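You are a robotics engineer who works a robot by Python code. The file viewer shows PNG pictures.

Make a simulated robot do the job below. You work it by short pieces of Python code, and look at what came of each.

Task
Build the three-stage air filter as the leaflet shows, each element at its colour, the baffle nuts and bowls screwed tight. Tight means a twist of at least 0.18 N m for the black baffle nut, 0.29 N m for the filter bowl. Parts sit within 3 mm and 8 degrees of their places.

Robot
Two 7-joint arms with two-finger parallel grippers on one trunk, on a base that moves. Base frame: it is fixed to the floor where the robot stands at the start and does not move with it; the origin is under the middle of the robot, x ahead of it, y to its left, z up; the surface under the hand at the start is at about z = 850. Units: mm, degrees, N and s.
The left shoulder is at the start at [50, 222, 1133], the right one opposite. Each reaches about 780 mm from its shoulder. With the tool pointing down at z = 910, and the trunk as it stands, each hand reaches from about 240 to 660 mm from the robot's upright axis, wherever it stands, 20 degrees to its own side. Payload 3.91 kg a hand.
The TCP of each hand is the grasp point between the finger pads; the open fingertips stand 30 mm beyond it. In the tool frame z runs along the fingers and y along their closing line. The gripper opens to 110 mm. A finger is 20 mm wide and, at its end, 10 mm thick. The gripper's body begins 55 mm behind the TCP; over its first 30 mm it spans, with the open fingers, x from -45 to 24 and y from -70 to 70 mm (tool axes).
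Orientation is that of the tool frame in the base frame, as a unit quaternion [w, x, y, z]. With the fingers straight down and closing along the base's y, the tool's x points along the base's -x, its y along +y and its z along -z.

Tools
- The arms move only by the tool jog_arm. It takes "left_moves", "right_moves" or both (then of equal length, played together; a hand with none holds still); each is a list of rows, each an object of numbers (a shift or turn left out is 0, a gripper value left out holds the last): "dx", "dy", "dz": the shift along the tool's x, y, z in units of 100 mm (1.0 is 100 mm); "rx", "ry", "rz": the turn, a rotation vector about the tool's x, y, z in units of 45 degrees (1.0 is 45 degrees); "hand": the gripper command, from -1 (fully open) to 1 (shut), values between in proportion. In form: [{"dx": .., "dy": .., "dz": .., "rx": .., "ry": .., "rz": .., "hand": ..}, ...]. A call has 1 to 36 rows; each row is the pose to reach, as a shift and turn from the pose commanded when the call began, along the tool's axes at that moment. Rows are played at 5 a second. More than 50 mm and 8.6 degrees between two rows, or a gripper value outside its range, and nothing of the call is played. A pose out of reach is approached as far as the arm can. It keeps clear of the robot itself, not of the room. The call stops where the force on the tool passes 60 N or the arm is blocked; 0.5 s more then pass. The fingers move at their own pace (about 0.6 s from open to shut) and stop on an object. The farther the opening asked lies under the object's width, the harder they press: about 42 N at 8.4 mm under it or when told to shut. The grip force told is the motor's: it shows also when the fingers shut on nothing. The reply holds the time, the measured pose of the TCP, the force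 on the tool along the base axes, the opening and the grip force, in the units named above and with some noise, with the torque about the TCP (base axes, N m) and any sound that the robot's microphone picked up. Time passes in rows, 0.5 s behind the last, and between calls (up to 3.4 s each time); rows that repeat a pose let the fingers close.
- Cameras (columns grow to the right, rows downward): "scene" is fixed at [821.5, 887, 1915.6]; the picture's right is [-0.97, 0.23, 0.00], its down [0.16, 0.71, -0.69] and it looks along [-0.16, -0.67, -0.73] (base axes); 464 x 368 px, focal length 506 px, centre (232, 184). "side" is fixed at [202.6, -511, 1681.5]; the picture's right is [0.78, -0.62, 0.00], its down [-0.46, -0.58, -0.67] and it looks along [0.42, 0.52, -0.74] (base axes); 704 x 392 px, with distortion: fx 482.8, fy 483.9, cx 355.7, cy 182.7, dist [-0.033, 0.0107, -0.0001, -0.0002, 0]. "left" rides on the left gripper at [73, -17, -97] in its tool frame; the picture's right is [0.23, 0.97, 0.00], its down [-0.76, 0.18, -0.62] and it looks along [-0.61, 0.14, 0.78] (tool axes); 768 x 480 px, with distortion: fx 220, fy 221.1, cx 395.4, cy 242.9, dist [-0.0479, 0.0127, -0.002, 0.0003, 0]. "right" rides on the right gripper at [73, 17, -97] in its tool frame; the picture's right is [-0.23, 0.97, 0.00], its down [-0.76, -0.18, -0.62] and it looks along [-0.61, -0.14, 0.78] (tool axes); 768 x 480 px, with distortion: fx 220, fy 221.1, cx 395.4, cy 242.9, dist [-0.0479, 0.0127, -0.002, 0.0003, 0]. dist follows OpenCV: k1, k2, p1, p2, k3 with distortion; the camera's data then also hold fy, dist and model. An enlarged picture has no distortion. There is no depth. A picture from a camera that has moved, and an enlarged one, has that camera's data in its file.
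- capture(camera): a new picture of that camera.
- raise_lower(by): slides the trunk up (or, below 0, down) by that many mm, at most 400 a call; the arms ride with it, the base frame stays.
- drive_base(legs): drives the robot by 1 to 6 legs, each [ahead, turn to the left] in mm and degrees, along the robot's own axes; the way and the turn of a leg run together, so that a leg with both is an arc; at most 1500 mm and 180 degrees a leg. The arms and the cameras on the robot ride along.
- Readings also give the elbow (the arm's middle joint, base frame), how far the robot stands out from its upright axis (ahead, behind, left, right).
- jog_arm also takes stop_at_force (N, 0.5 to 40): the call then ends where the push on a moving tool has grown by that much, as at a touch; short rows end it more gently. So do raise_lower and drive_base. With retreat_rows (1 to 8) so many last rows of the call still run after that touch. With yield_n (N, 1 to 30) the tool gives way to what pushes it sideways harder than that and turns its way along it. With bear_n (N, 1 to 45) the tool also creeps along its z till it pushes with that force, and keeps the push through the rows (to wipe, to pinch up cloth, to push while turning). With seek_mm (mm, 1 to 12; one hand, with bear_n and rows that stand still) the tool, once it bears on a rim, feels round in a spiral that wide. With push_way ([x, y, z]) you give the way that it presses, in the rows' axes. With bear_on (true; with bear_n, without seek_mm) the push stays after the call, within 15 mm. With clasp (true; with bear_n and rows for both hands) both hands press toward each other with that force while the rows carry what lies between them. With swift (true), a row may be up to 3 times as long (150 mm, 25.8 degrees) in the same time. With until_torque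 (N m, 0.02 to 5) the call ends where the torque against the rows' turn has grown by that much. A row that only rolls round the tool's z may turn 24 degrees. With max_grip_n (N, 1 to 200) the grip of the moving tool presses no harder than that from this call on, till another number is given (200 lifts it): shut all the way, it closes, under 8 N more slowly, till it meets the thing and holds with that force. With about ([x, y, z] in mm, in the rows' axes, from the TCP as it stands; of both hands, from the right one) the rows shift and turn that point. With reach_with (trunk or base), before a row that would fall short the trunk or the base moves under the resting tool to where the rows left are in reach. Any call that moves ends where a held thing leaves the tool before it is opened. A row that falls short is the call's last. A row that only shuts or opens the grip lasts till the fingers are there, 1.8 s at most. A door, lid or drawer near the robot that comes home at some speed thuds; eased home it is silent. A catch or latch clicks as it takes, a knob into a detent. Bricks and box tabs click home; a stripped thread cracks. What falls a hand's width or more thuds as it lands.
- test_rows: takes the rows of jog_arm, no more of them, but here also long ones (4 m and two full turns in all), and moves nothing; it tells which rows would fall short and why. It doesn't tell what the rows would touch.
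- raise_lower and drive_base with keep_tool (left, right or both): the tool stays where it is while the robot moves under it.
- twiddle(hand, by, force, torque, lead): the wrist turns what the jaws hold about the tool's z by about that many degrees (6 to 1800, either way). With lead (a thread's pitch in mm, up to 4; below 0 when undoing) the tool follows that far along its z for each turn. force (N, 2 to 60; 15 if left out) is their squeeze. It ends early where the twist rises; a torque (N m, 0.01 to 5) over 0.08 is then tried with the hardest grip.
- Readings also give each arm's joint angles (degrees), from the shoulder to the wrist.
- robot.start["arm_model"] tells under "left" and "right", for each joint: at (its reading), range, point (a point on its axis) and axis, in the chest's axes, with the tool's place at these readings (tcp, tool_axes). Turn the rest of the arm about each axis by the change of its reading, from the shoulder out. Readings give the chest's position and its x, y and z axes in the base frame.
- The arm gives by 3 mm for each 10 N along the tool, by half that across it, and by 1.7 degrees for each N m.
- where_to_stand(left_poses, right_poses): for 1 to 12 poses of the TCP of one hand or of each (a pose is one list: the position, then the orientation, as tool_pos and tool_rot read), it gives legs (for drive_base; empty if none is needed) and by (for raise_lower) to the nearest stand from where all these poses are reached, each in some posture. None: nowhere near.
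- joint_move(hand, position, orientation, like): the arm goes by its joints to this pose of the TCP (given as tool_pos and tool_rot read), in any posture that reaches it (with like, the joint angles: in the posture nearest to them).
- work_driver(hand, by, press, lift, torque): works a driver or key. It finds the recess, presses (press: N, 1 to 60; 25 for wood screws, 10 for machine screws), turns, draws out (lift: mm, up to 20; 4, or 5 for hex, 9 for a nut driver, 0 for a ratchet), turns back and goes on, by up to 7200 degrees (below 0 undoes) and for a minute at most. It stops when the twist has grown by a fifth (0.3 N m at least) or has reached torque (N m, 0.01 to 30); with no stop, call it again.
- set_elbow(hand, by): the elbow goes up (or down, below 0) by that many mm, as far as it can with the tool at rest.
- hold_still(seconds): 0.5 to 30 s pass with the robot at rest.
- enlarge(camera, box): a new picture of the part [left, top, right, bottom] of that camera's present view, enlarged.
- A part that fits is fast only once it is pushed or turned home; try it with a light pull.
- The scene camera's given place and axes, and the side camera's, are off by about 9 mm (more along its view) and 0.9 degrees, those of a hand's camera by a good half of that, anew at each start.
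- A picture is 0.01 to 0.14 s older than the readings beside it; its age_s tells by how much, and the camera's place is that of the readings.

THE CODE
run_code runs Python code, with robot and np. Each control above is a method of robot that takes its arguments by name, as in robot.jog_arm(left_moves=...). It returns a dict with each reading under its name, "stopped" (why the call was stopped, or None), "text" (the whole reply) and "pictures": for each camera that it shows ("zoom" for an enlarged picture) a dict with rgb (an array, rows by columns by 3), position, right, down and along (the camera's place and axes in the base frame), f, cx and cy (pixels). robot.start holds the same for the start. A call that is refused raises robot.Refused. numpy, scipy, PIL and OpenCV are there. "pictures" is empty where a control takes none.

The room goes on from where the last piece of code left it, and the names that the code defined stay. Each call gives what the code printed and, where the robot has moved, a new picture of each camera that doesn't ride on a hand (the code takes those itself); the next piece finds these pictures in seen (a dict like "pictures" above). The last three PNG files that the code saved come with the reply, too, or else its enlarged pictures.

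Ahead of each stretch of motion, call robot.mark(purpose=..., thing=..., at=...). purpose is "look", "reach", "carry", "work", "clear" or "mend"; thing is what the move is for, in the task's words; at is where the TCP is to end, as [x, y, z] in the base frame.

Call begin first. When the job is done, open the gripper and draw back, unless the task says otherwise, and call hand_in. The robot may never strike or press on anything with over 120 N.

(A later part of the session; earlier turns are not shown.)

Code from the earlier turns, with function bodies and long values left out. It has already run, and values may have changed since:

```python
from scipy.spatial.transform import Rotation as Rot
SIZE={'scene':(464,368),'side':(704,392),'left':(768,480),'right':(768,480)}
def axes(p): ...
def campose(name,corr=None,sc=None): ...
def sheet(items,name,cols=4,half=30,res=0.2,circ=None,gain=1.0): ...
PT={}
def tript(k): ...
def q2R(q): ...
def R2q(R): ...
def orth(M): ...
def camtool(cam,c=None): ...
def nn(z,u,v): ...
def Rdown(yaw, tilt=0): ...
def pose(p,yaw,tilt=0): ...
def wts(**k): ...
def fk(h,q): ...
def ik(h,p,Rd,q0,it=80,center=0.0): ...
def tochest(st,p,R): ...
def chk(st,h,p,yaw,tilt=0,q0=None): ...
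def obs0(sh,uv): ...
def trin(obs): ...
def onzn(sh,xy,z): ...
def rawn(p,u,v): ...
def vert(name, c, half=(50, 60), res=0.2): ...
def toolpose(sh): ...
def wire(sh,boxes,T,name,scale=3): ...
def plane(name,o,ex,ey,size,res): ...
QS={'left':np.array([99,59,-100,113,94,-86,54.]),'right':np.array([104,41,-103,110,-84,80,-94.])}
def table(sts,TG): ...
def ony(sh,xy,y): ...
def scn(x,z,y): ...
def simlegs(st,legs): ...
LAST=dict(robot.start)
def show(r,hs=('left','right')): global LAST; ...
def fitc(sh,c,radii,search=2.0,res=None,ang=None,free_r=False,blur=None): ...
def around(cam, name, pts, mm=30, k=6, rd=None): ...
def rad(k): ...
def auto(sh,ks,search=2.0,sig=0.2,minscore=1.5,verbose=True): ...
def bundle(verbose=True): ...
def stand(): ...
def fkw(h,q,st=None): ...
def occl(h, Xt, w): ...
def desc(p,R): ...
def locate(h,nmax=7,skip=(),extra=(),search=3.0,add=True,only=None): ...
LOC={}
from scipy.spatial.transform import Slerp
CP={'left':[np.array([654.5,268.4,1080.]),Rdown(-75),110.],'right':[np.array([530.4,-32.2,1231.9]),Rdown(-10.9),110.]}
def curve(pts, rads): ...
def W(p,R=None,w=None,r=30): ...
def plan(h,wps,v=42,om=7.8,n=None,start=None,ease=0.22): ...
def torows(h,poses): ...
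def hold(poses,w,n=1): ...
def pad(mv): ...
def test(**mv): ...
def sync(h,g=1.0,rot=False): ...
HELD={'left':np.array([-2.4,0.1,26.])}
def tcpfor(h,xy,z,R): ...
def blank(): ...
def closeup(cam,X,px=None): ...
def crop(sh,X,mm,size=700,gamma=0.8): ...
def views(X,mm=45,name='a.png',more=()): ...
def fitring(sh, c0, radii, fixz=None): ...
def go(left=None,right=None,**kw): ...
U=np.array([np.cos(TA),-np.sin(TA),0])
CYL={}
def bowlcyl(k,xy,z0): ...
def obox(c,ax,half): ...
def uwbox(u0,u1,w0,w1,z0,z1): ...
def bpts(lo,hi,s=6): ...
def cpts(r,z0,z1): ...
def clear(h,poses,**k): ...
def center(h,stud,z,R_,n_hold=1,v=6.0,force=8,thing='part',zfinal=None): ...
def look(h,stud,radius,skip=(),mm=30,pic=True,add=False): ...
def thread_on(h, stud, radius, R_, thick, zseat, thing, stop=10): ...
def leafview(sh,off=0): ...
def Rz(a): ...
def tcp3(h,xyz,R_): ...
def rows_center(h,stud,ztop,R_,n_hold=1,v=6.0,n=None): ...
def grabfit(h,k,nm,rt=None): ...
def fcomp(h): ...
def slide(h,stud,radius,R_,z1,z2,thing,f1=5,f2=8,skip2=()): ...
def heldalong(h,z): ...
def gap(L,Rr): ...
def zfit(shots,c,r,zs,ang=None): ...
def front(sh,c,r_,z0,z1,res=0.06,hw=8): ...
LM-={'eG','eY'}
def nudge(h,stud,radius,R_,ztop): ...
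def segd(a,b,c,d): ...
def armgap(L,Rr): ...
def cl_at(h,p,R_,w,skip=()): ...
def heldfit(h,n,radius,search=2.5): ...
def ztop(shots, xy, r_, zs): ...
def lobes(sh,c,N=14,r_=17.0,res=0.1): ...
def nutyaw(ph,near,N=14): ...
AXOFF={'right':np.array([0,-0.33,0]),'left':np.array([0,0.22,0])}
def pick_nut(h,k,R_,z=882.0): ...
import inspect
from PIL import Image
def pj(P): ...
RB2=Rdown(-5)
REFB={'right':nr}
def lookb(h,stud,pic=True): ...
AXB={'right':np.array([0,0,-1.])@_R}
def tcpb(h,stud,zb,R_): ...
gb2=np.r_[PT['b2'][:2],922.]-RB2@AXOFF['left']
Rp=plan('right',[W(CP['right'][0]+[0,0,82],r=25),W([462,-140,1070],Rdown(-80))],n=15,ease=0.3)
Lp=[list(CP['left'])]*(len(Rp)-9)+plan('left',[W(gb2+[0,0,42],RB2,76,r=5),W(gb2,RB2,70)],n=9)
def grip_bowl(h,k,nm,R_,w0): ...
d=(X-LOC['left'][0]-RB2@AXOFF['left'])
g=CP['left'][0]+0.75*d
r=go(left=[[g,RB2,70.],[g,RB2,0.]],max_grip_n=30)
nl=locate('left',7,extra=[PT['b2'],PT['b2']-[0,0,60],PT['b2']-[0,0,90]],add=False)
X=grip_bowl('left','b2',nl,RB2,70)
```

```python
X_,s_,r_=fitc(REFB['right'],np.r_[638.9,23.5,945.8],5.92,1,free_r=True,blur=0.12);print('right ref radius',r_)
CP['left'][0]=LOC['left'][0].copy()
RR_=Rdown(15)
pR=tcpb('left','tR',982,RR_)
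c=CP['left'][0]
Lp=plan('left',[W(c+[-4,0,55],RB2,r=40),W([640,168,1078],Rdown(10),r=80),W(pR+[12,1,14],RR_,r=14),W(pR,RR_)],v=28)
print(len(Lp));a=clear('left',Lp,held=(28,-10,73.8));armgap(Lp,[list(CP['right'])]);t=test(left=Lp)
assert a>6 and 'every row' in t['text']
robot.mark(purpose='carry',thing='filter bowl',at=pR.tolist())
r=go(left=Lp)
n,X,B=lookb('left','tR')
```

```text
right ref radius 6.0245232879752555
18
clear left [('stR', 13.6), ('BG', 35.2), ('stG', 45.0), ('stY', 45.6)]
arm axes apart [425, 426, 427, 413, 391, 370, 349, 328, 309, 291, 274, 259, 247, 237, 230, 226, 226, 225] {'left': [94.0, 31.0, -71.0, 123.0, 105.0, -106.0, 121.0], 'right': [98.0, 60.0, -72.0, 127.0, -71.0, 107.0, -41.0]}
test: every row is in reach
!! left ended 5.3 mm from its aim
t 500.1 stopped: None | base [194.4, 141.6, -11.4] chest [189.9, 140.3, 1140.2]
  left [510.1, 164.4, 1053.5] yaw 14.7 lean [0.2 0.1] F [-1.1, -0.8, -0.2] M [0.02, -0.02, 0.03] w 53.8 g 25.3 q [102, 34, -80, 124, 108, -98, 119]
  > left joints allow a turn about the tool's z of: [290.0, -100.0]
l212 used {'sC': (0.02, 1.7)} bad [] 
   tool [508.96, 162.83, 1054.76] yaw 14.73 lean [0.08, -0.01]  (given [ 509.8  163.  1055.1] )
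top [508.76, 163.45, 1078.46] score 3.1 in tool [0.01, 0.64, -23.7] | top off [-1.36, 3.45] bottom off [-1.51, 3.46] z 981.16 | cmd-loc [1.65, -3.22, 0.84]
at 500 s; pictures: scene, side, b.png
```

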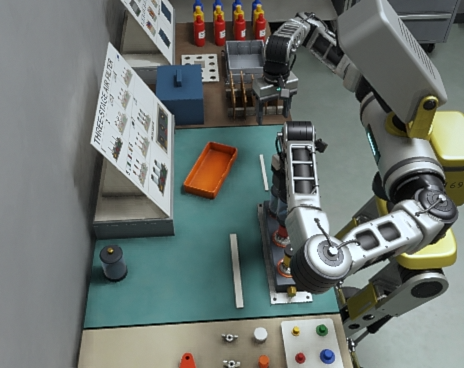

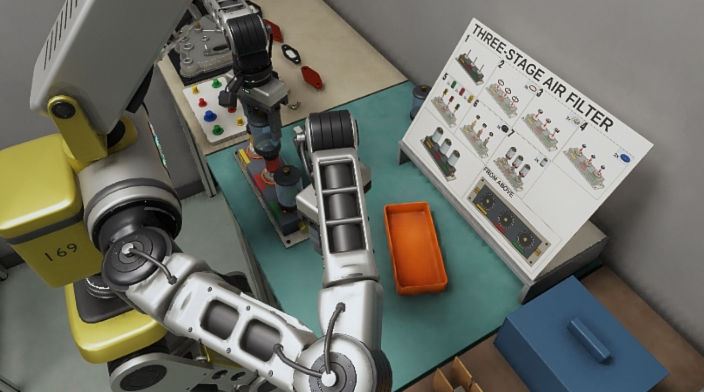

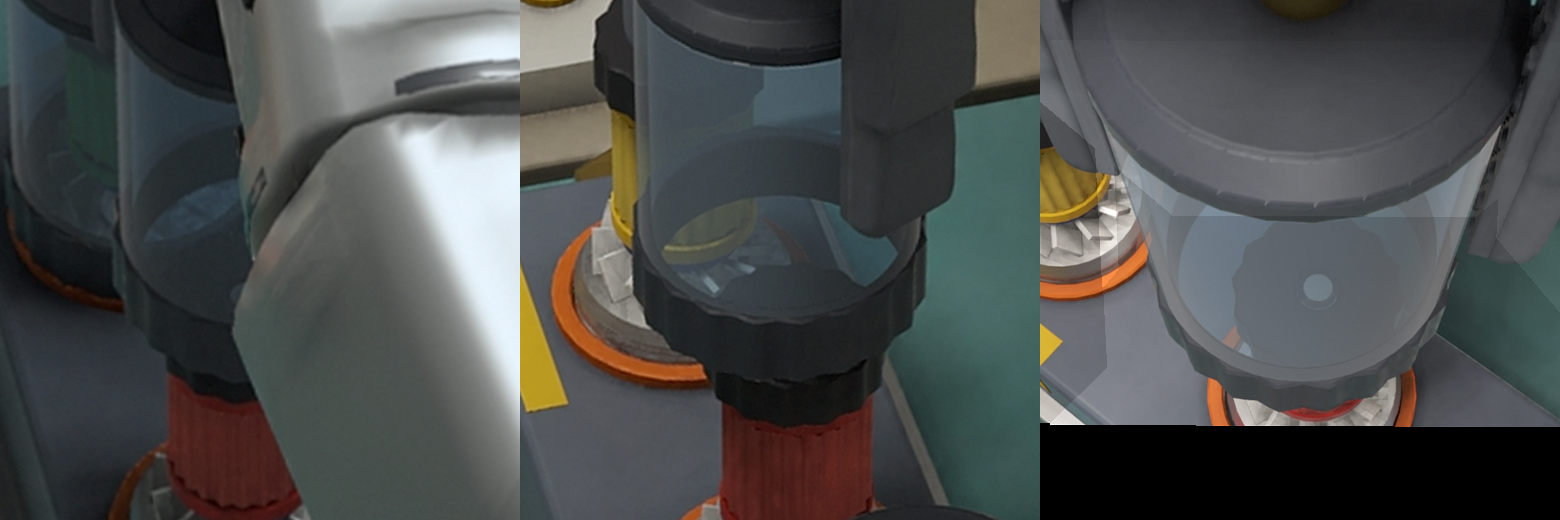

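```python
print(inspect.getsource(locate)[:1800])
for k in ('tR','tY','sC','sA','sB'):
    try:
        X_,s_=fitc(n,PT[k],rad(k),2.5,blur=0.15);print(k,(X_-PT[k]).round(2).tolist(),round(s_,2))
    except Exception as e: print(k,e)
print(rad('tR'))
X_,s_=fitc(n,np.r_[PT['tG'][:2],996.9],5.92,2.5,blur=0.15);print('brassG',(X_[:2]-PT['tG'][:2]).round(2).tolist(),s_)
sheet([(n,PT['tR'],'tR',[rad('tR')]),(n,np.r_[PT['tG'][:2],996.9],'bG',[5.92])],'a.png',cols=2,half=20,res=0.08,gain=1.5)
```

```text
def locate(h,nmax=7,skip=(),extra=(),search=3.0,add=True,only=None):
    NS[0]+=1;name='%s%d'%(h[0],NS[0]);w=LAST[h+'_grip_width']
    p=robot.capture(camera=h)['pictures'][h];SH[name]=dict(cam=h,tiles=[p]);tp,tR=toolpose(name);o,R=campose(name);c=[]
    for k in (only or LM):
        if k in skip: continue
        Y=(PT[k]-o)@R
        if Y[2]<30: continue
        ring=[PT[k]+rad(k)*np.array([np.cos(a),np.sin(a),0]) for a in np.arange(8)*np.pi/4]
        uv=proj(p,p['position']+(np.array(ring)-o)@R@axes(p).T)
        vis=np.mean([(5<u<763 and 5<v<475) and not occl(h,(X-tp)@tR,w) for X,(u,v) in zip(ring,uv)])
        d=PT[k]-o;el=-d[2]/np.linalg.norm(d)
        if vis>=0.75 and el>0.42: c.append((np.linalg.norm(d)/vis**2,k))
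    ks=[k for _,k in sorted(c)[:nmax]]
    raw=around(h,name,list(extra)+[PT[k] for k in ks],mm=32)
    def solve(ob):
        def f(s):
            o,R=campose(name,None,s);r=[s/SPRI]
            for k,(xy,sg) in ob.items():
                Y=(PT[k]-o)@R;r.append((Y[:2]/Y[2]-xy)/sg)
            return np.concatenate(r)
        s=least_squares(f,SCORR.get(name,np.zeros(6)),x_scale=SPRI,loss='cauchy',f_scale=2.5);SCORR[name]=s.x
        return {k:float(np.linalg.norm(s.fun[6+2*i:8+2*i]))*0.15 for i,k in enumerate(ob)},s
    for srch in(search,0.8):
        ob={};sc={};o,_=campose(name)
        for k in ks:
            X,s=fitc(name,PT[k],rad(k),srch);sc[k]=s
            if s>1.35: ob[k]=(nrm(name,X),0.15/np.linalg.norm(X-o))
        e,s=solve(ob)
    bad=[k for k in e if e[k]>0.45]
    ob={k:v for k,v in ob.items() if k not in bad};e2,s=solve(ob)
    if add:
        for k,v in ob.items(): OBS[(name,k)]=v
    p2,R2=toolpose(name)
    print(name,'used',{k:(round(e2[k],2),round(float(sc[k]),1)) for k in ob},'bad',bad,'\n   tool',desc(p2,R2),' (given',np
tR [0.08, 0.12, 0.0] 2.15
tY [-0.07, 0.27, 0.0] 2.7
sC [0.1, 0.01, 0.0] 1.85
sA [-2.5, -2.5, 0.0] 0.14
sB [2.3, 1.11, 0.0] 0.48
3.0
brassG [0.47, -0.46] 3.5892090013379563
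at 500 s; pictures: a.png
```

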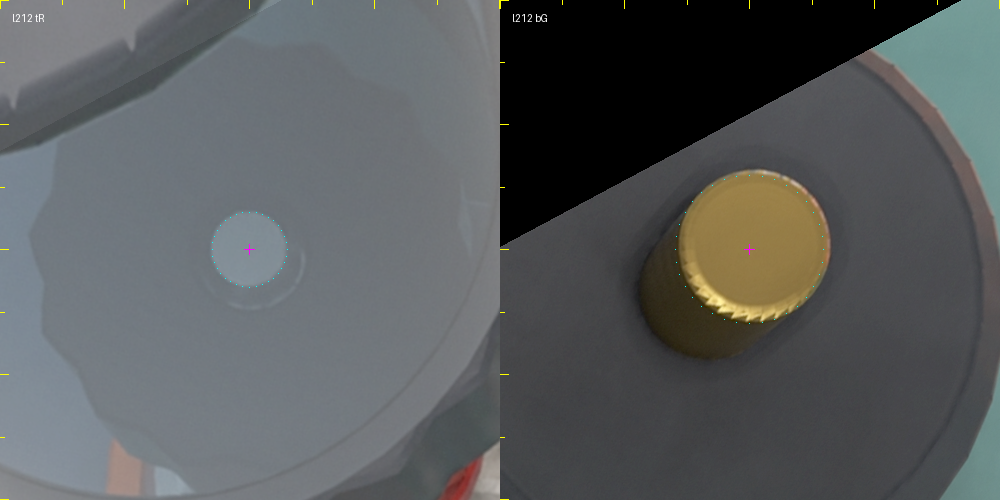

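```python
HELD['left']=(X-LOC['left'][0])@LOC['left'][1]
PT['b1']=np.r_[PT['tG'][:2],997.6];LM.add('b1')
sync('left',0.9);LM.discard('tR')
p=tcpb('left','tR',912,RR_);c=CP['left'][0]
robot.mark(purpose='carry',thing='filter bowl',at=tcpb('left','tR',905,RR_).tolist())
rows=[[np.array([(p[0]+c[0])/2,(p[1]+c[1])/2,c[2]]),RR_,0.],[np.array([p[0],p[1],c[2]-1]),RR_,0.]]
r=go(left=rows+plan('left',[W(p,RR_)],v=7,start=rows[-1]),stop_at_force=6)
n,X,B=lookb('left','tR')
```

```text
t 503.9 stopped: None | base [194.4, 141.6, -11.4] chest [189.9, 140.2, 1140.2]
  left [511.5, 160.6, 985.2] yaw 14.7 lean [0.2 0.1] F [0.5, -0.9, -0.5] M [0.0, 0.02, 0.02] w 53.8 g 25.5 q [94, 34, -87, 127, 96, -92, 120]
  > left joints allow a turn about the tool's z of: [290.0, -50.0]
l215 used {'b1': (0.02, 2.9), 'sC': (0.01, 1.7)} bad [] 
   tool [510.51, 158.9, 985.38] yaw 14.71 lean [0.14, 0.03]  (given [510.5 159.9 984.5] )
top [510.45, 159.07, 1009.08] score 3.3 in tool [-0.04, 0.19, -23.7] | top off [0.33, -0.93] bottom off [0.29, -0.84] z 911.79 | cmd-loc [0.06, 0.45, 0.21]
at 504 s; pictures: scene, side, b.png
```

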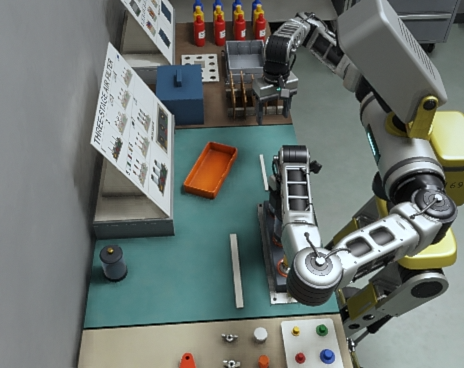

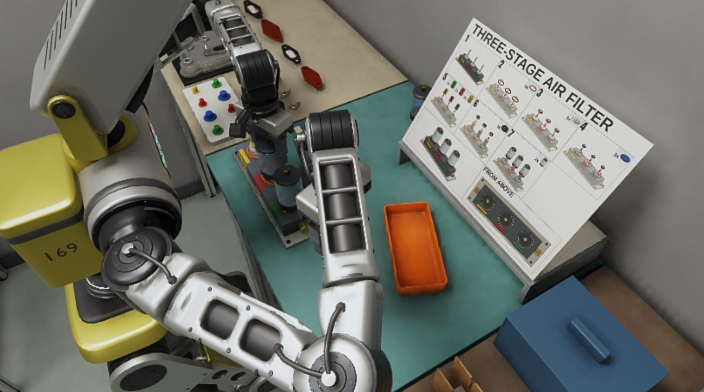

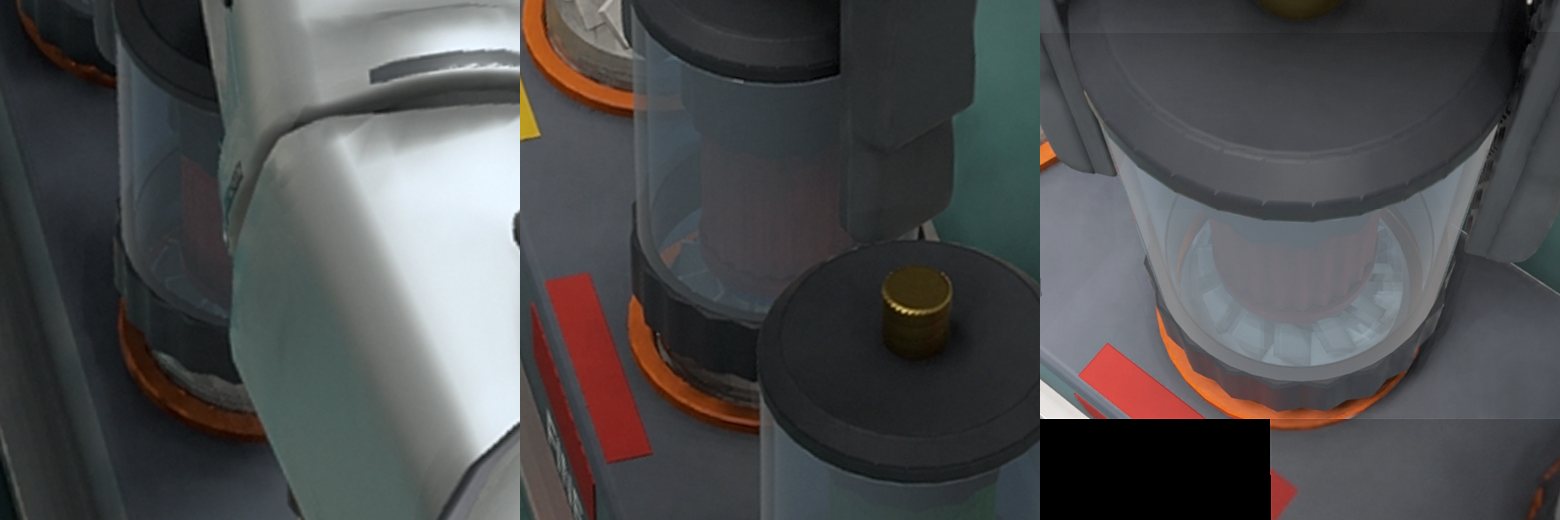

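```python
HELD['left']=(X-LOC['left'][0])@LOC['left'][1]
sync('left',0.9)
p=tcpb('left','tR',900,RR_);c=CP['left'][0];top=np.array([p[0],p[1],c[2]])
r=go(left=[[top,RR_,0.]]*2+plan('left',[W(p,RR_)],v=1.8,ease=0.2,start=[top,RR_,0.]),stop_at_force=4)
n,X,B=lookb('left','tR')
```

```text
!! left ended 4.5 mm from its aim
t 506.1 stopped: stopped in row 9 (left hand): the force on the tool changed by as much as was asked; the commanded pose now lies on the row's line, as far along as the tool got | base [194.4, 141.6, -11.4] chest [189.9, 140.2, 1140.2]
  left [511.7, 161.0, 977.7] yaw 14.7 lean [0.2 0.1] F [-0.1, -0.1, 0.1] M [0.02, 0.04, -0.04] w 53.8 g 24.3 q [94, 34, -88, 127, 95, -92, 120]
  > left joints allow a turn about the tool's z of: [290.0, -50.0]
  > stopped in row 9 (left hand): the force on the tool changed by as much as was asked; the commanded pose now lies on the row's line, as far along as the tool got
l218 used {'b1': (0.0, 2.9), 'sC': (0.02, 1.9)} bad [] 
   tool [510.72, 160.01, 977.47] yaw 14.70 lean [0.07, 0.08]  (given [511.5 160.1 977.9] )
top [510.48, 160.6, 1001.17] score 3.2 in tool [0.05, 0.65, -23.7] | top off [0.36, 0.6] bottom off [0.2, 0.77] z 903.87 | cmd-loc [-0.32, -0.24, 0.26]
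at 506 s; pictures: scene, side, b.png
```

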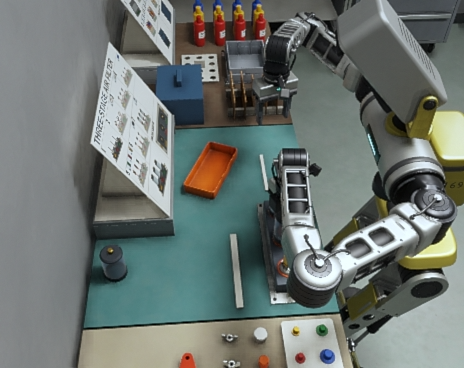

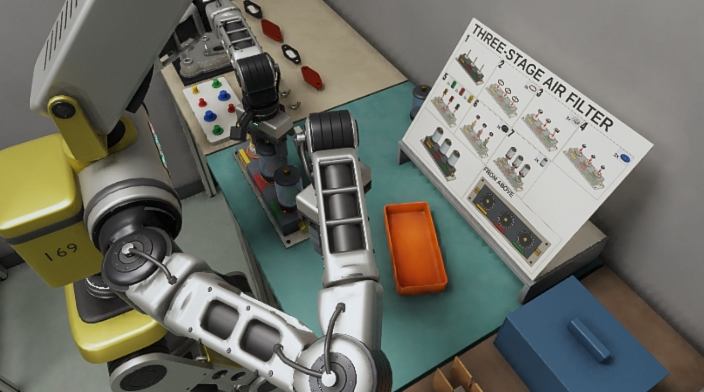

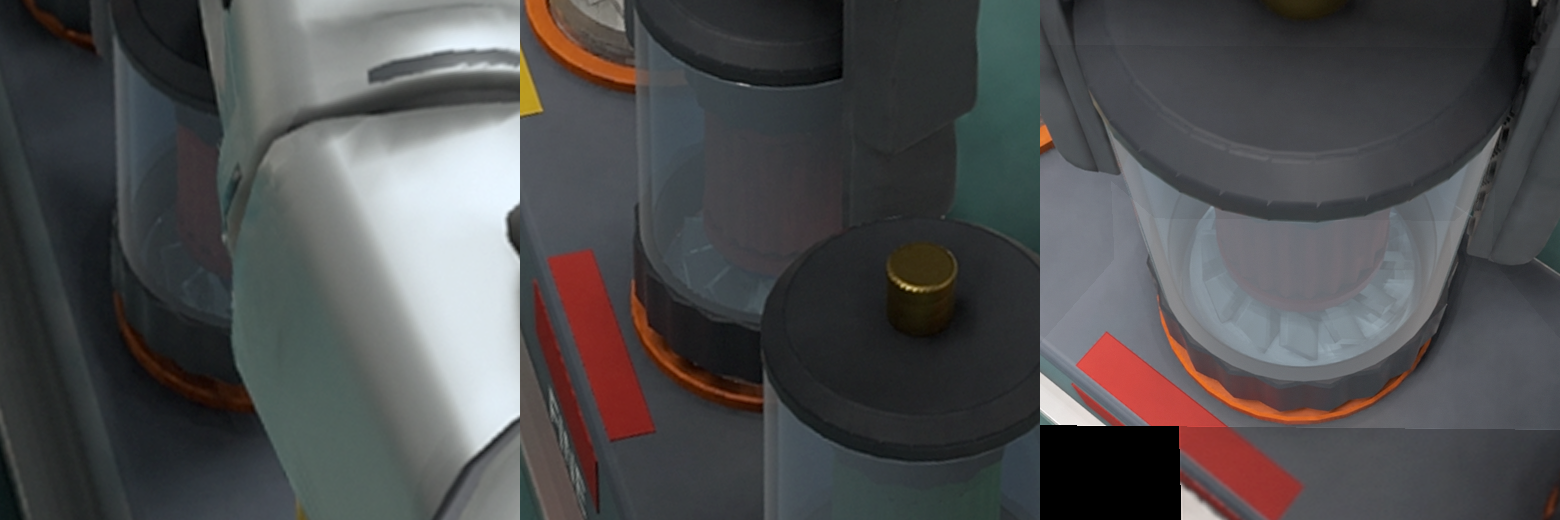

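```python
robot.mark(purpose='work',thing='filter bowl',at=[510.4,160.0,972.5])
r=robot.twiddle(hand='left',by=1080,force=20,torque=0.42,lead=2.7)
show(r,['left'])
n=locate('left',7,extra=[np.r_[PT['tR'][:2],997],np.r_[PT['tR'][:2],905]],add=False)
ztop([n],PT['tR'][:2],5.92,[997.2])
ns=views(np.r_[PT['tR'][:2],905],50,'b.png',more=[n])
```

```text
t 550.5 stopped: the twist at the wrist rose to the torque asked for | base [194.4, 141.6, -11.4] chest [189.9, 140.2, 1140.2]
  left [509.2, 159.7, 972.1] yaw -120.8 lean [0.  0.2] F [-0.3, -0.4, 0.5] M [-0.02, -0.01, 0.01] w 69.0 g 0.0 q [76, 31, -71, 128, 87, -106, -15]
  > fingers rolled: 734.0
  > strokes: 6
  > stopped: the twist at the wrist rose to the torque asked for
l221 used {'tY': (0.07, 4.4), 'sB': (0.06, 1.5)} bad [] 
   tool [511.05, 160.31, 975.45] yaw -120.24 lean [0.33, -0.25]  (given [511.3 159.6 972.8] )
l221 z 1000.67 side 0.85 score 3.4
at 551 s; pictures: scene, side, b.png
```

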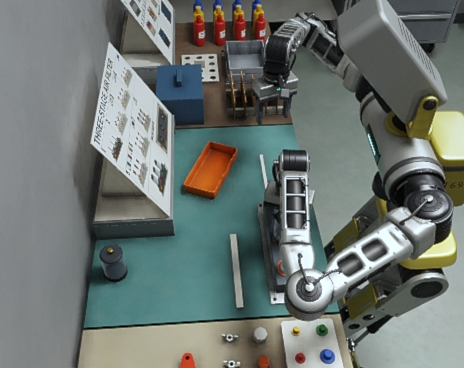

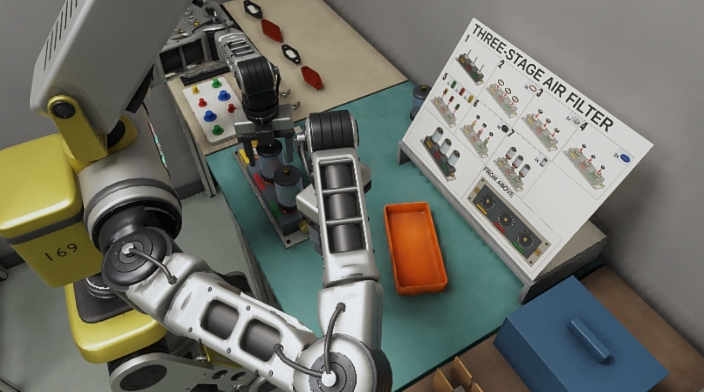

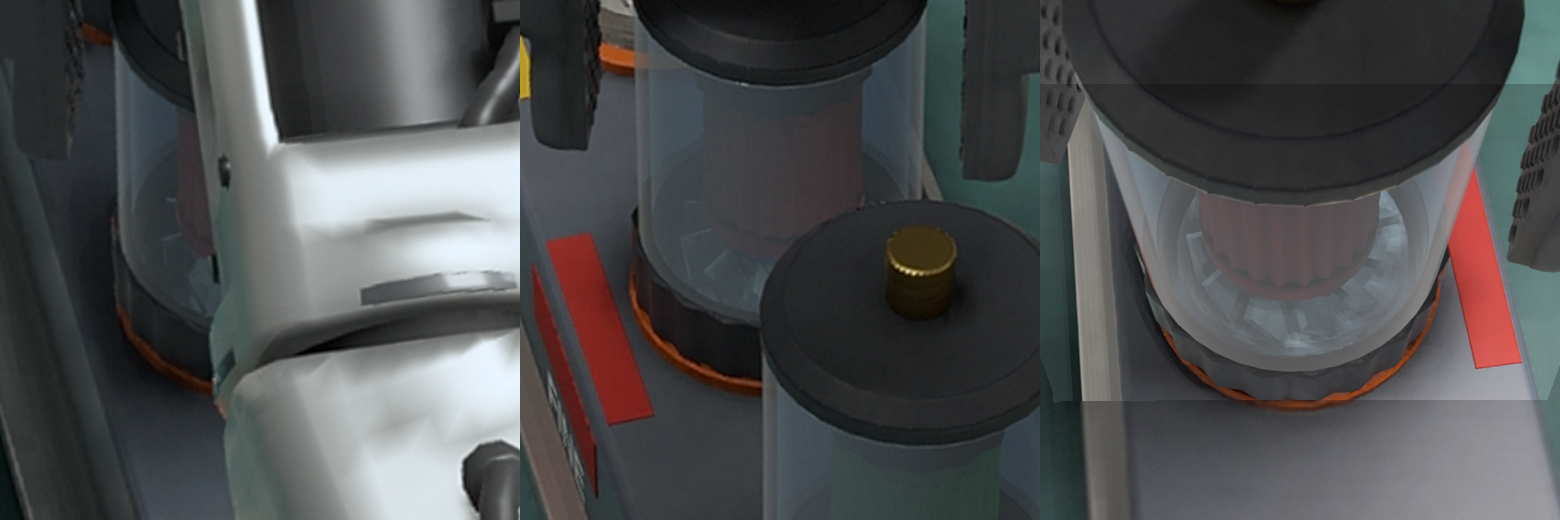

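```python
bowlcyl('BR',PT['tR'][:2].copy(),900.3);bowlcyl('BG',PT['tG'][:2].copy(),900.3)
a=robot.enlarge(camera='scene',box=[290,170,464,368])['pictures']['zoom']['rgb']
b=robot.enlarge(camera='side',box=[40,130,340,392])['pictures']['zoom']['rgb']
print(a.shape,b.shape)
Image.fromarray((255*(a/255.)**0.7).astype(np.uint8)).resize((a.shape[1]*2,a.shape[0]*2),Image.LANCZOS).save('a.png')
Image.fromarray((255*(b/255.)**0.7).astype(np.uint8)).resize((b.shape[1]*2,b.shape[0]*2),Image.LANCZOS).save('b.png')
w=robot.where_to_stand(left_poses=[[937,133.5,922,*Rot.from_matrix(Rdown(20)).as_quat()[[3,0,1,2]].tolist()],[937,133.5,1000,*Rot.from_matrix(Rdown(20)).as_quat()[[3,0,1,2]].tolist()]])
print(w['text'])
```

```text
(368, 464, 3) (390, 704, 3)
legs: [[0.0, -45.0], [106.1, 0.0], [0.0, -15.0]]
by: -200.0
at 551 s; pictures: scene, side, a.png, b.png
```

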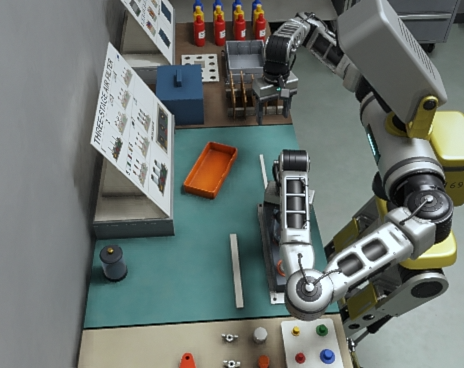

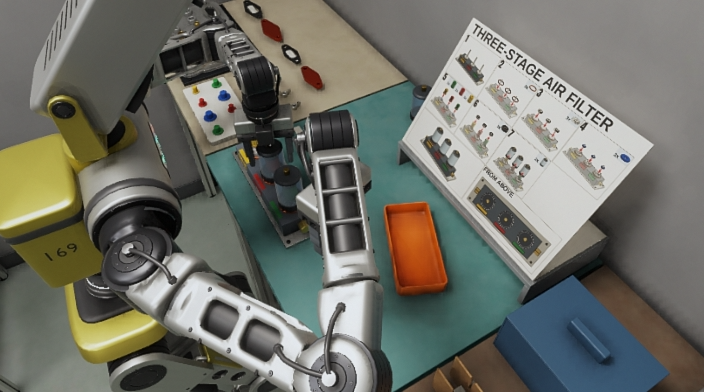

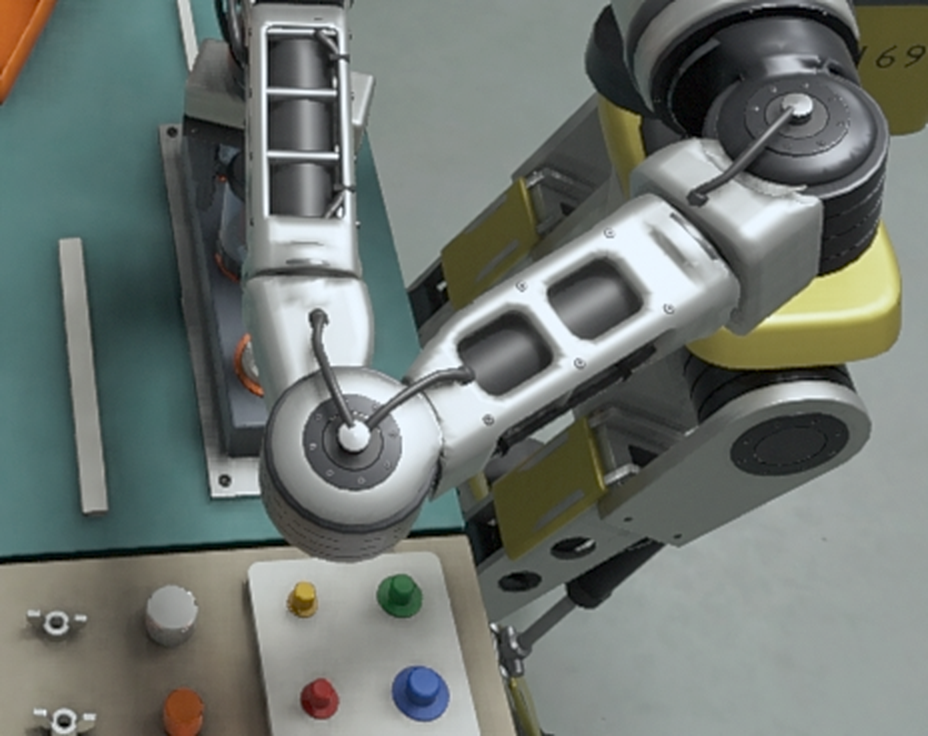

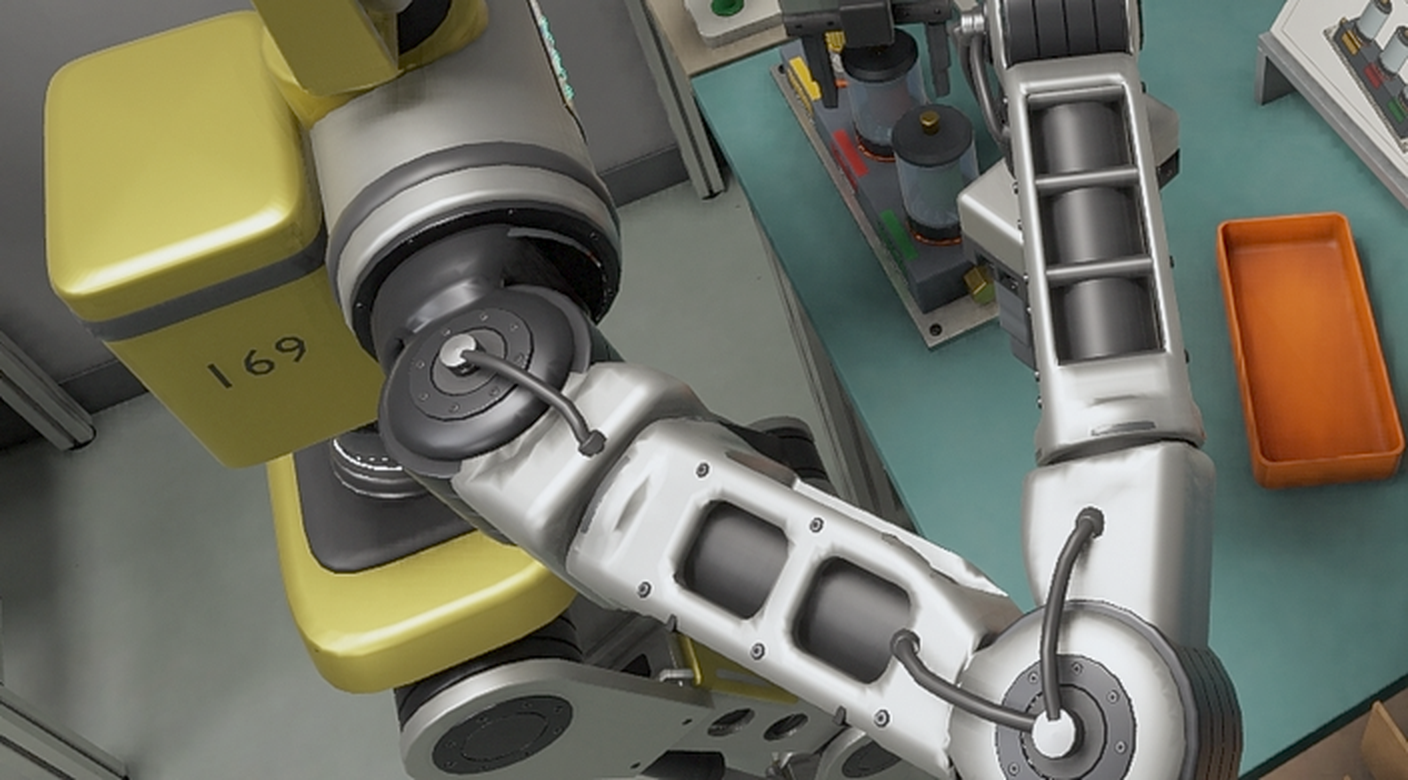

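```python
st=stand();out=[]
for h in ('left','right'):
    q=np.array(LAST[h+'_joint angles']);x,R_,P=fkw(h,q,st);print(h,np.round(x),np.round(P).tolist(),'wrist above tcp',np.linalg.norm(P[5]-x))
    for cam in('scene','side'):
        nm=closeup(cam,P[5]-[0,0,30],px=SIZE[cam][0]/4);out.append(crop(nm,P[5],110,660))
S=Image.new('RGB',(1320,1320))
from PIL import ImageDraw
for i,im in enumerate(out):
    d=ImageDraw.Draw(im)
    for rr in (40,50,60,70): d.ellipse([330-rr*3,330-rr*3,330+rr*3,330+rr*3],outline='yellow')
    S.paste(im,(660*(i%2),660*(i//2)))
S.save('a.png')
```

```text
left [508. 161. 972.] [[270.0, 285.0, 1140.0], [283.0, 348.0, 1140.0], [365.0, 379.0, 1122.0], [563.0, 433.0, 1083.0], [558.0, 342.0, 1108.0], [508.0, 161.0, 1162.0], [508.0, 161.0, 1107.0]] wrist above tcp 190.000023884025
right [ 459. -139. 1070.] [[208.0, -24.0, 1140.0], [195.0, -87.0, 1140.0], [222.0, -172.0, 1146.0], [302.0, -365.0, 1169.0], [362.0, -300.0, 1202.0], [458.0, -139.0, 1260.0], [458.0, -139.0, 1205.0]] wrist above tcp 190.00004811603003
at 551 s; pictures: a.png
```

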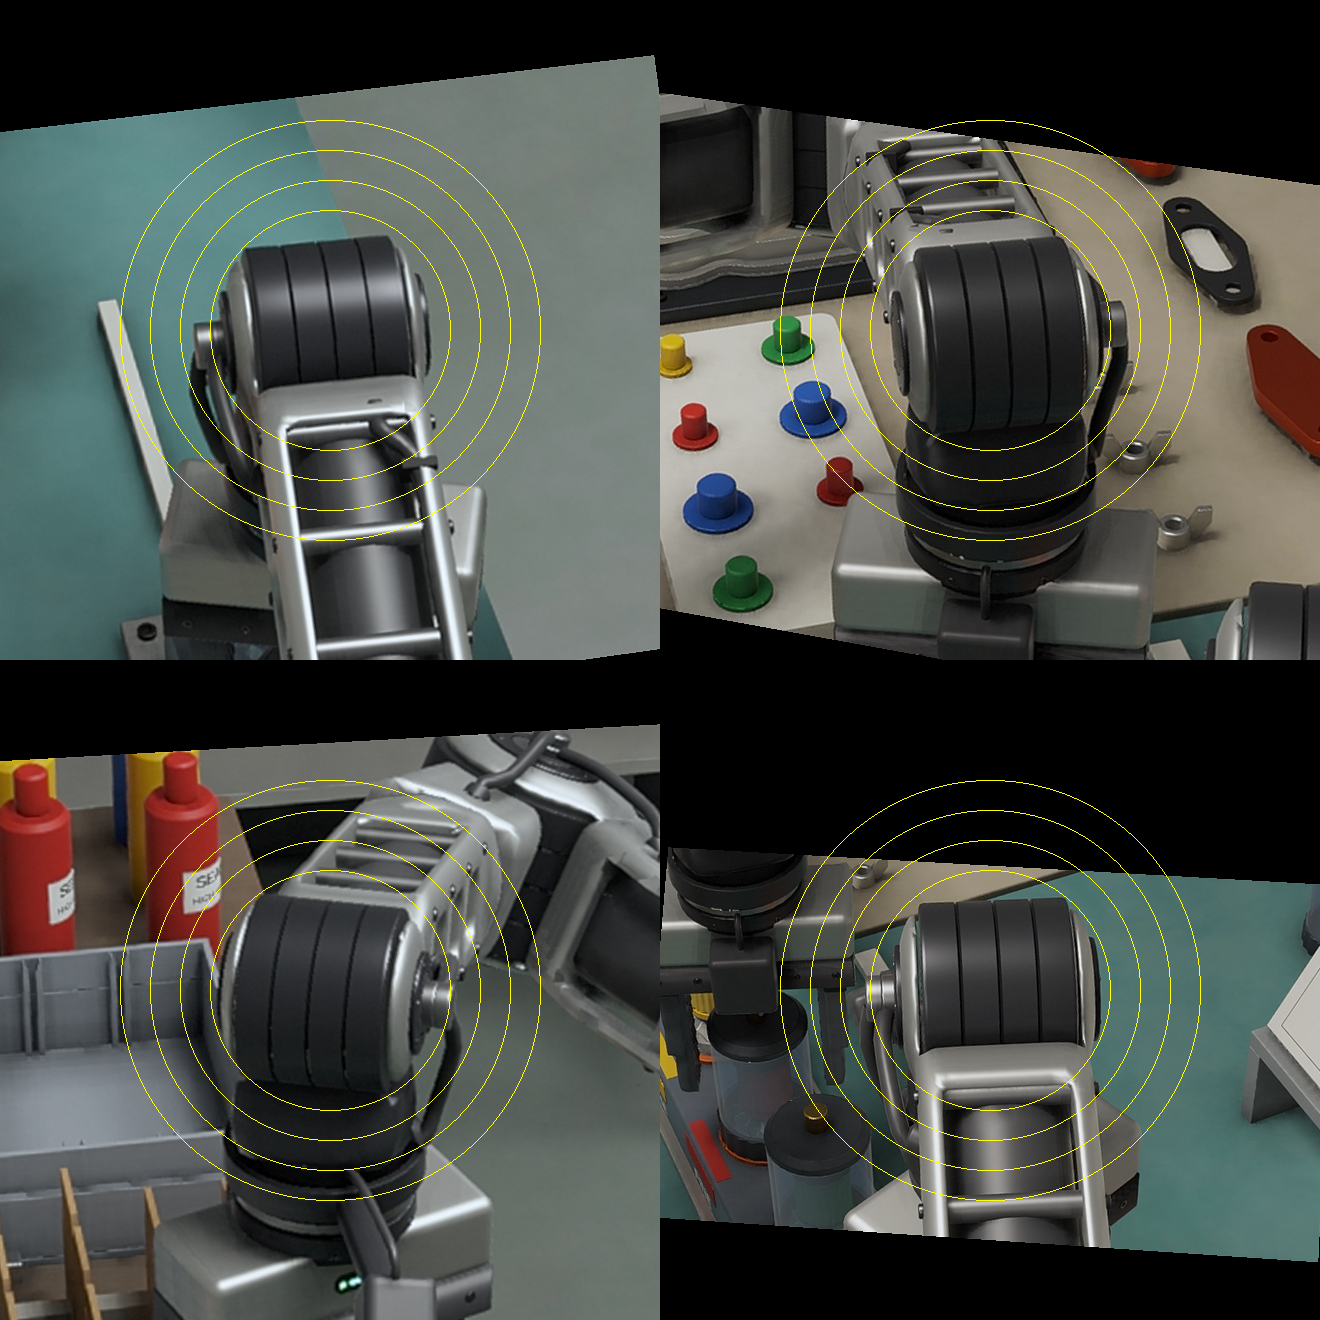

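```python
CP['left']=[np.array([510.1,160.,972.4]),q2R(LAST['left_tool_rot']),69.]
RB3=Rdown(-9);mid=np.array([810.,195,1020])
stB=list(simlegs(LAST['robot x, y, heading'],[[6,-27],[33,-1]]))+[1138];print(stB)
for p in (mid,[937,133.5,980],[937,133.5,922]):
    q,e,m=chk(stB,'left',p,-9,0,QS['left']);print(p,q.round(),round(e,1),round(m),cl_at('left',p,RB3,76,skip=['b3']))
q,e,m=chk(stand(),'left',mid,-9,0,QS['left']);print(q.round(),e,m)
q,e,m=chk(stB,'right',CP['right'][0],-80,0,np.array(LAST['right_joint angles']));print('right',q.round(),e,m)
Lp=plan('left',[W(CP['left'][0]+[0,0,80],r=25),W(mid,RB3,76)],v=32,ease=0.26)
print(len(Lp));a=clear('left',Lp);armgap(Lp,[list(CP['right'])]);t=test(left=Lp)
assert a>6 and 'every row' in t['text']
robot.mark(purpose='reach',thing='filter bowl',at=mid.tolist())
r=go(left=Lp)
for cam in ('side','scene'):
    for k in ('tG','tR'):
        X0=np.r_[PT[k][:2],997.3];nm=closeup(cam,X0);print(k,end=' ');ztop([nm],PT[k][:2],5.92,[997.3])
```

```text
[np.float64(225.47374568524197), np.float64(118.37457688549016), np.float64(-39.400000000000006), 1138]
[ 810.  195. 1020.] [ 101.   78.  -90.   98.   94. -101.   51.] 0.0 14 clear left [('leaflet', 104.2), ('beige', 120.0), ('standtop', 120.7)]
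[937, 133.5, 980] [ 94.  51. -90.  50.  90. -94.  30.] 0.0 21 clear left [('wall', 11.6), ('leaflet', 62.0), ('standtop', 66.1)]
[937, 133.5, 922] [ 85.  51. -87.  50.  88. -88.  30.] 0.0 27 clear left [('wall', 11.6), ('standtop', 55.1), ('wallL', 55.1)]
[ 98.  18. -92.  47.  95. -96.  31.] 8.292415867772413e-05 19.385529281618986
right [118.  26. -96. 111. -64.  87. -56.] 0.0009592219843149203 28.184236619806228
23
clear left [('BR', 8.0), ('stR', 16.8), ('BG', 44.0), ('manifold', 45.1)]
arm axes apart [248, 247, 247, 248, 249, 254, 261, 271, 282, 294, 307, 320, 335, 350, 366, 381, 390, 397, 403, 408, 412, 415, 416] {'left': [90.0, 17.0, -71.0, 47.0, 77.0, -104.0, 31.0], 'right': [98.0, 60.0, -72.0, 127.0, -71.0, 107.0, -41.0]}
test: every row is in reach
t 555.7 stopped: None | base [194.4, 141.6, -11.4] chest [189.9, 140.2, 1140.3]
  left [809.6, 195.6, 1020.0] yaw -9.2 lean [-0.2 -0.1] F [-0.6, 0.2, -0.2] M [0.01, 0.04, 0.0] w 75.6 g 0.1 q [96, 18, -87, 48, 91, -97, 31]
  > left joints allow a turn about the tool's z of: [200.0, -140.0]
tG sd228 z 997.72 side 0.04 score 2.6
tR sd229 z 997.68 side 0.04 score 2.3
tG sc230 z 997.84 side 0.07 score 2.6
tR sc231 z 997.58 side 0.97 score 1.0
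at 556 s; pictures: scene, side, 1205_zoom.png, 1206_zoom.png, 1207_zoom.png
```

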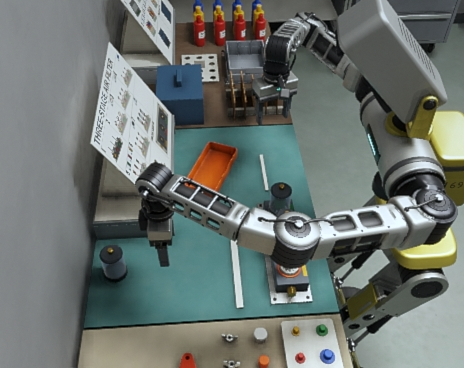

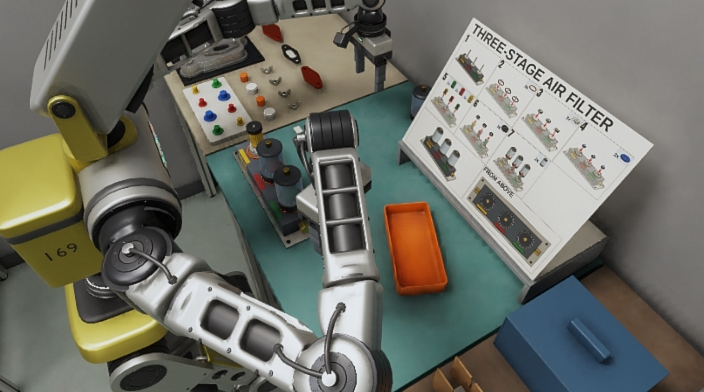

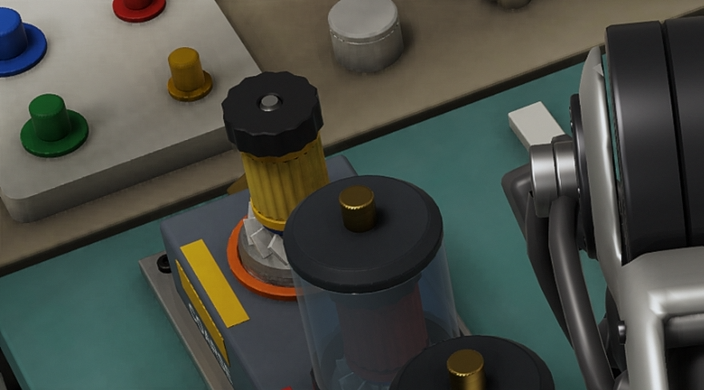

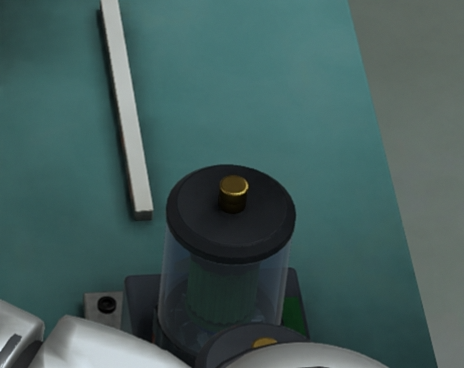

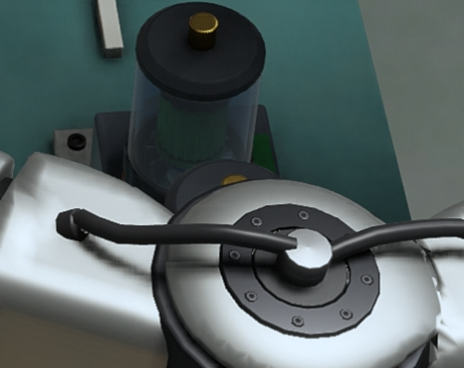

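```python
PT['b1']=np.r_[PT['tG'][:2],997.7];PT['b2']=np.r_[PT['tR'][:2],997.7];LM.add('b2')
robot.mark(purpose='reach',thing='filter bowl',at=[937,133.5,980])
r=robot.drive_base(legs=[[6,-27],[33,-1]],keep_tool='both')
show(r)
nl=locate('left',7,extra=[PT['b3']],add=False,search=8)
```

```text
t 561.3 stopped: None | base [224.5, 116.2, -39.4] chest [222.0, 117.1, 1140.3]
  left [809.5, 195.6, 1020.2] yaw -9.2 lean [-0.1 -0.3] F [-0.5, -0.1, -0.4] M [0.01, -0.02, -0.01] w 75.6 g 0.0 q [95, 78, -83, 97, 93, -102, 50]
  right [461.2, -139.4, 1070.2] yaw -80.0 lean [0. 0.] F [-0.3, -0.3, 0.4] M [-0.01, -0.02, -0.01] w 68.7 g 0.0 q [98, 24, -75, 111, -76, 104, -50]
l232 used {} bad [] 
   tool [809.17, 196.22, 1020.8] yaw -9.12 lean [-0.12, -0.46]  (given [ 809.2  196.2 1020.8] )
at 561 s; pictures: scene, side, 1212_zoom.png
```

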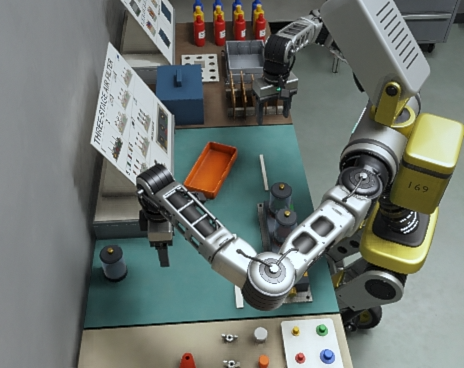

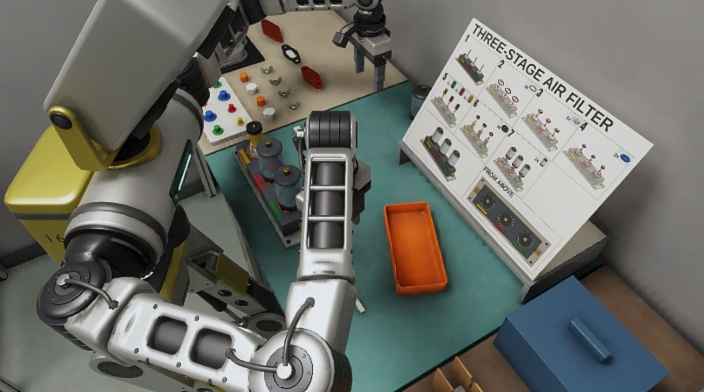

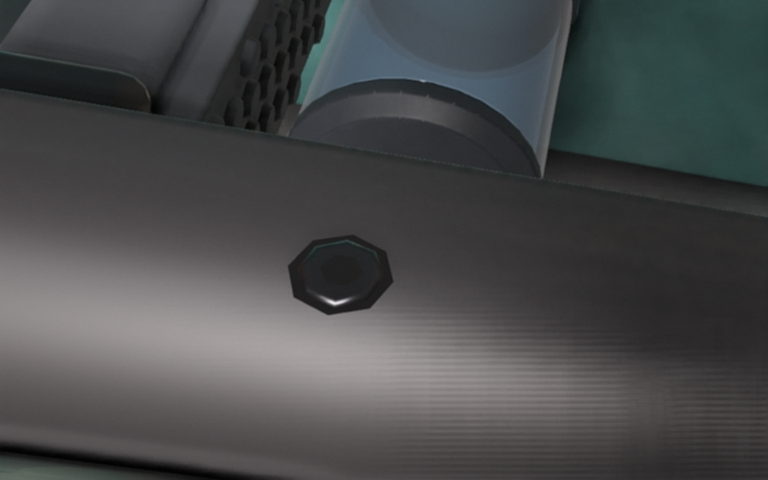

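```python
CP['left']=[np.array([809.4,195.9,1020.4]),Rdown(-9.15),75.6]
pre=np.r_[PT['b3'][:2]-5*U[:2],984.]
Lp=plan('left',[W([900,148,1008],RB3,r=30),W(pre,RB3,76)],v=22,ease=0.35)
print(len(Lp));a=clear('left',Lp);t=test(left=Lp)
assert a>8 and 'every row' in t['text']
r=go(left=Lp)
nl=locate('left',7,extra=[PT['b3']],add=False,search=6)
Image.fromarray(robot.capture(camera='left')['pictures']['left']['rgb']).save('a.png')
```

```text
11
clear left [('wall', 16.6), ('b3', 20.3), ('leaflet', 61.7), ('standtop', 67.8)]
test: every row is in reach
t 563.9 stopped: None | base [224.6, 116.1, -39.4] chest [222.0, 117.0, 1140.3]
  left [930.5, 135.8, 982.9] yaw -9.2 lean [-0.3 -0.3] F [0.1, 0.2, 0.4] M [-0.01, -0.04, -0.06] w 75.6 g 0.1 q [90, 52, -83, 52, 86, -96, 30]
  > left joints allow a turn about the tool's z of: [200.0, -140.0]
l233 used {'b3': (0.01, 2.9)} bad [] 
   tool [930.64, 134.27, 983.51] yaw -9.13 lean [-0.13, -0.33]  (given [931.  134.5 983.7] )
at 564 s; pictures: scene, side, a.png
```

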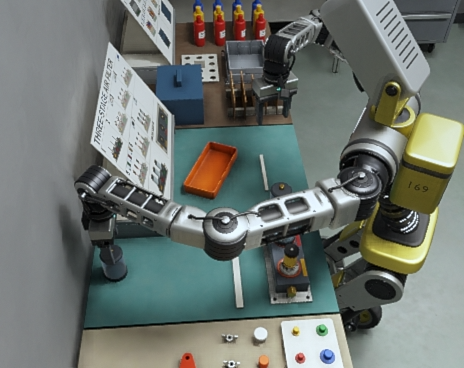

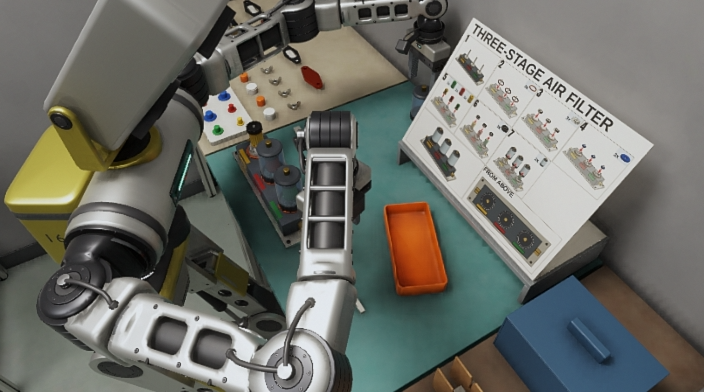

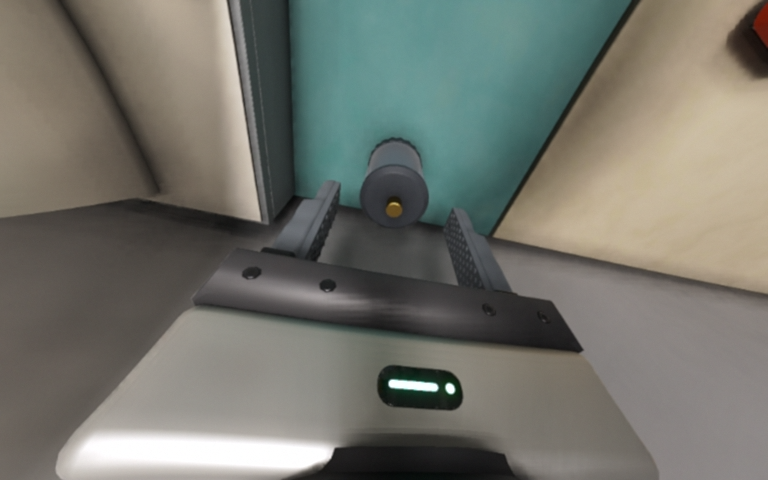

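```python
CP['left'][1]=Slerp([0,1],Rot.from_matrix([LOC['left'][1],q2R(LAST['left_tool_rot'])]))(0.5).as_matrix();sync('left',0.9)
gb3=np.r_[PT['b3'][:2],922.]-RB3@AXOFF['left']-0.5*np.r_[U[:2],0]
robot.mark(purpose='reach',thing='filter bowl',at=gb3.tolist())
Lp=plan('left',[W(gb3+[0,0,40],RB3,76,r=8),W(gb3,RB3,70)],v=7)
clear('left',Lp)
r=go(left=Lp,stop_at_force=8)
nl=locate('left',7,extra=[PT['b3'],PT['b3']-[0,0,60]],add=False)
X=grip_bowl('left','b3',nl,RB3,70)
d=(X-LOC['left'][0]-RB3@AXOFF['left']);d[2]=0;print(d)
```

```text
clear left [('b3', 8.3), ('wall', 12.1), ('wallL', 57.4), ('standtop', 57.4)]
t 567.2 stopped: None | base [224.6, 116.1, -39.4] chest [222.0, 117.0, 1139.8]
  left [938.1, 132.0, 921.8] yaw -8.7 lean [0.2 0.1] F [0.2, 0.0, 0.3] M [-0.01, 0.0, -0.02] w 70.9 g 0.2 q [85, 50, -86, 48, 87, -88, 29]
  > left joints allow a turn about the tool's z of: [200.0, -140.0]
l234 used {} bad [] 
   tool [938.31, 131.37, 922.03] yaw -8.70 lean [0.4, 0.06]  (given [938.3 131.4 922. ] )
brass [937.77, 133.81, 945.76] score 3.6 r 6.06 by size [936.08, 133.62, 947.52] in tool [0.75, 2.38, -23.73]
[-0.6  2.2  0. ]
at 567 s; pictures: scene, side, 1225_zoom.png, 1226_zoom.png
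```

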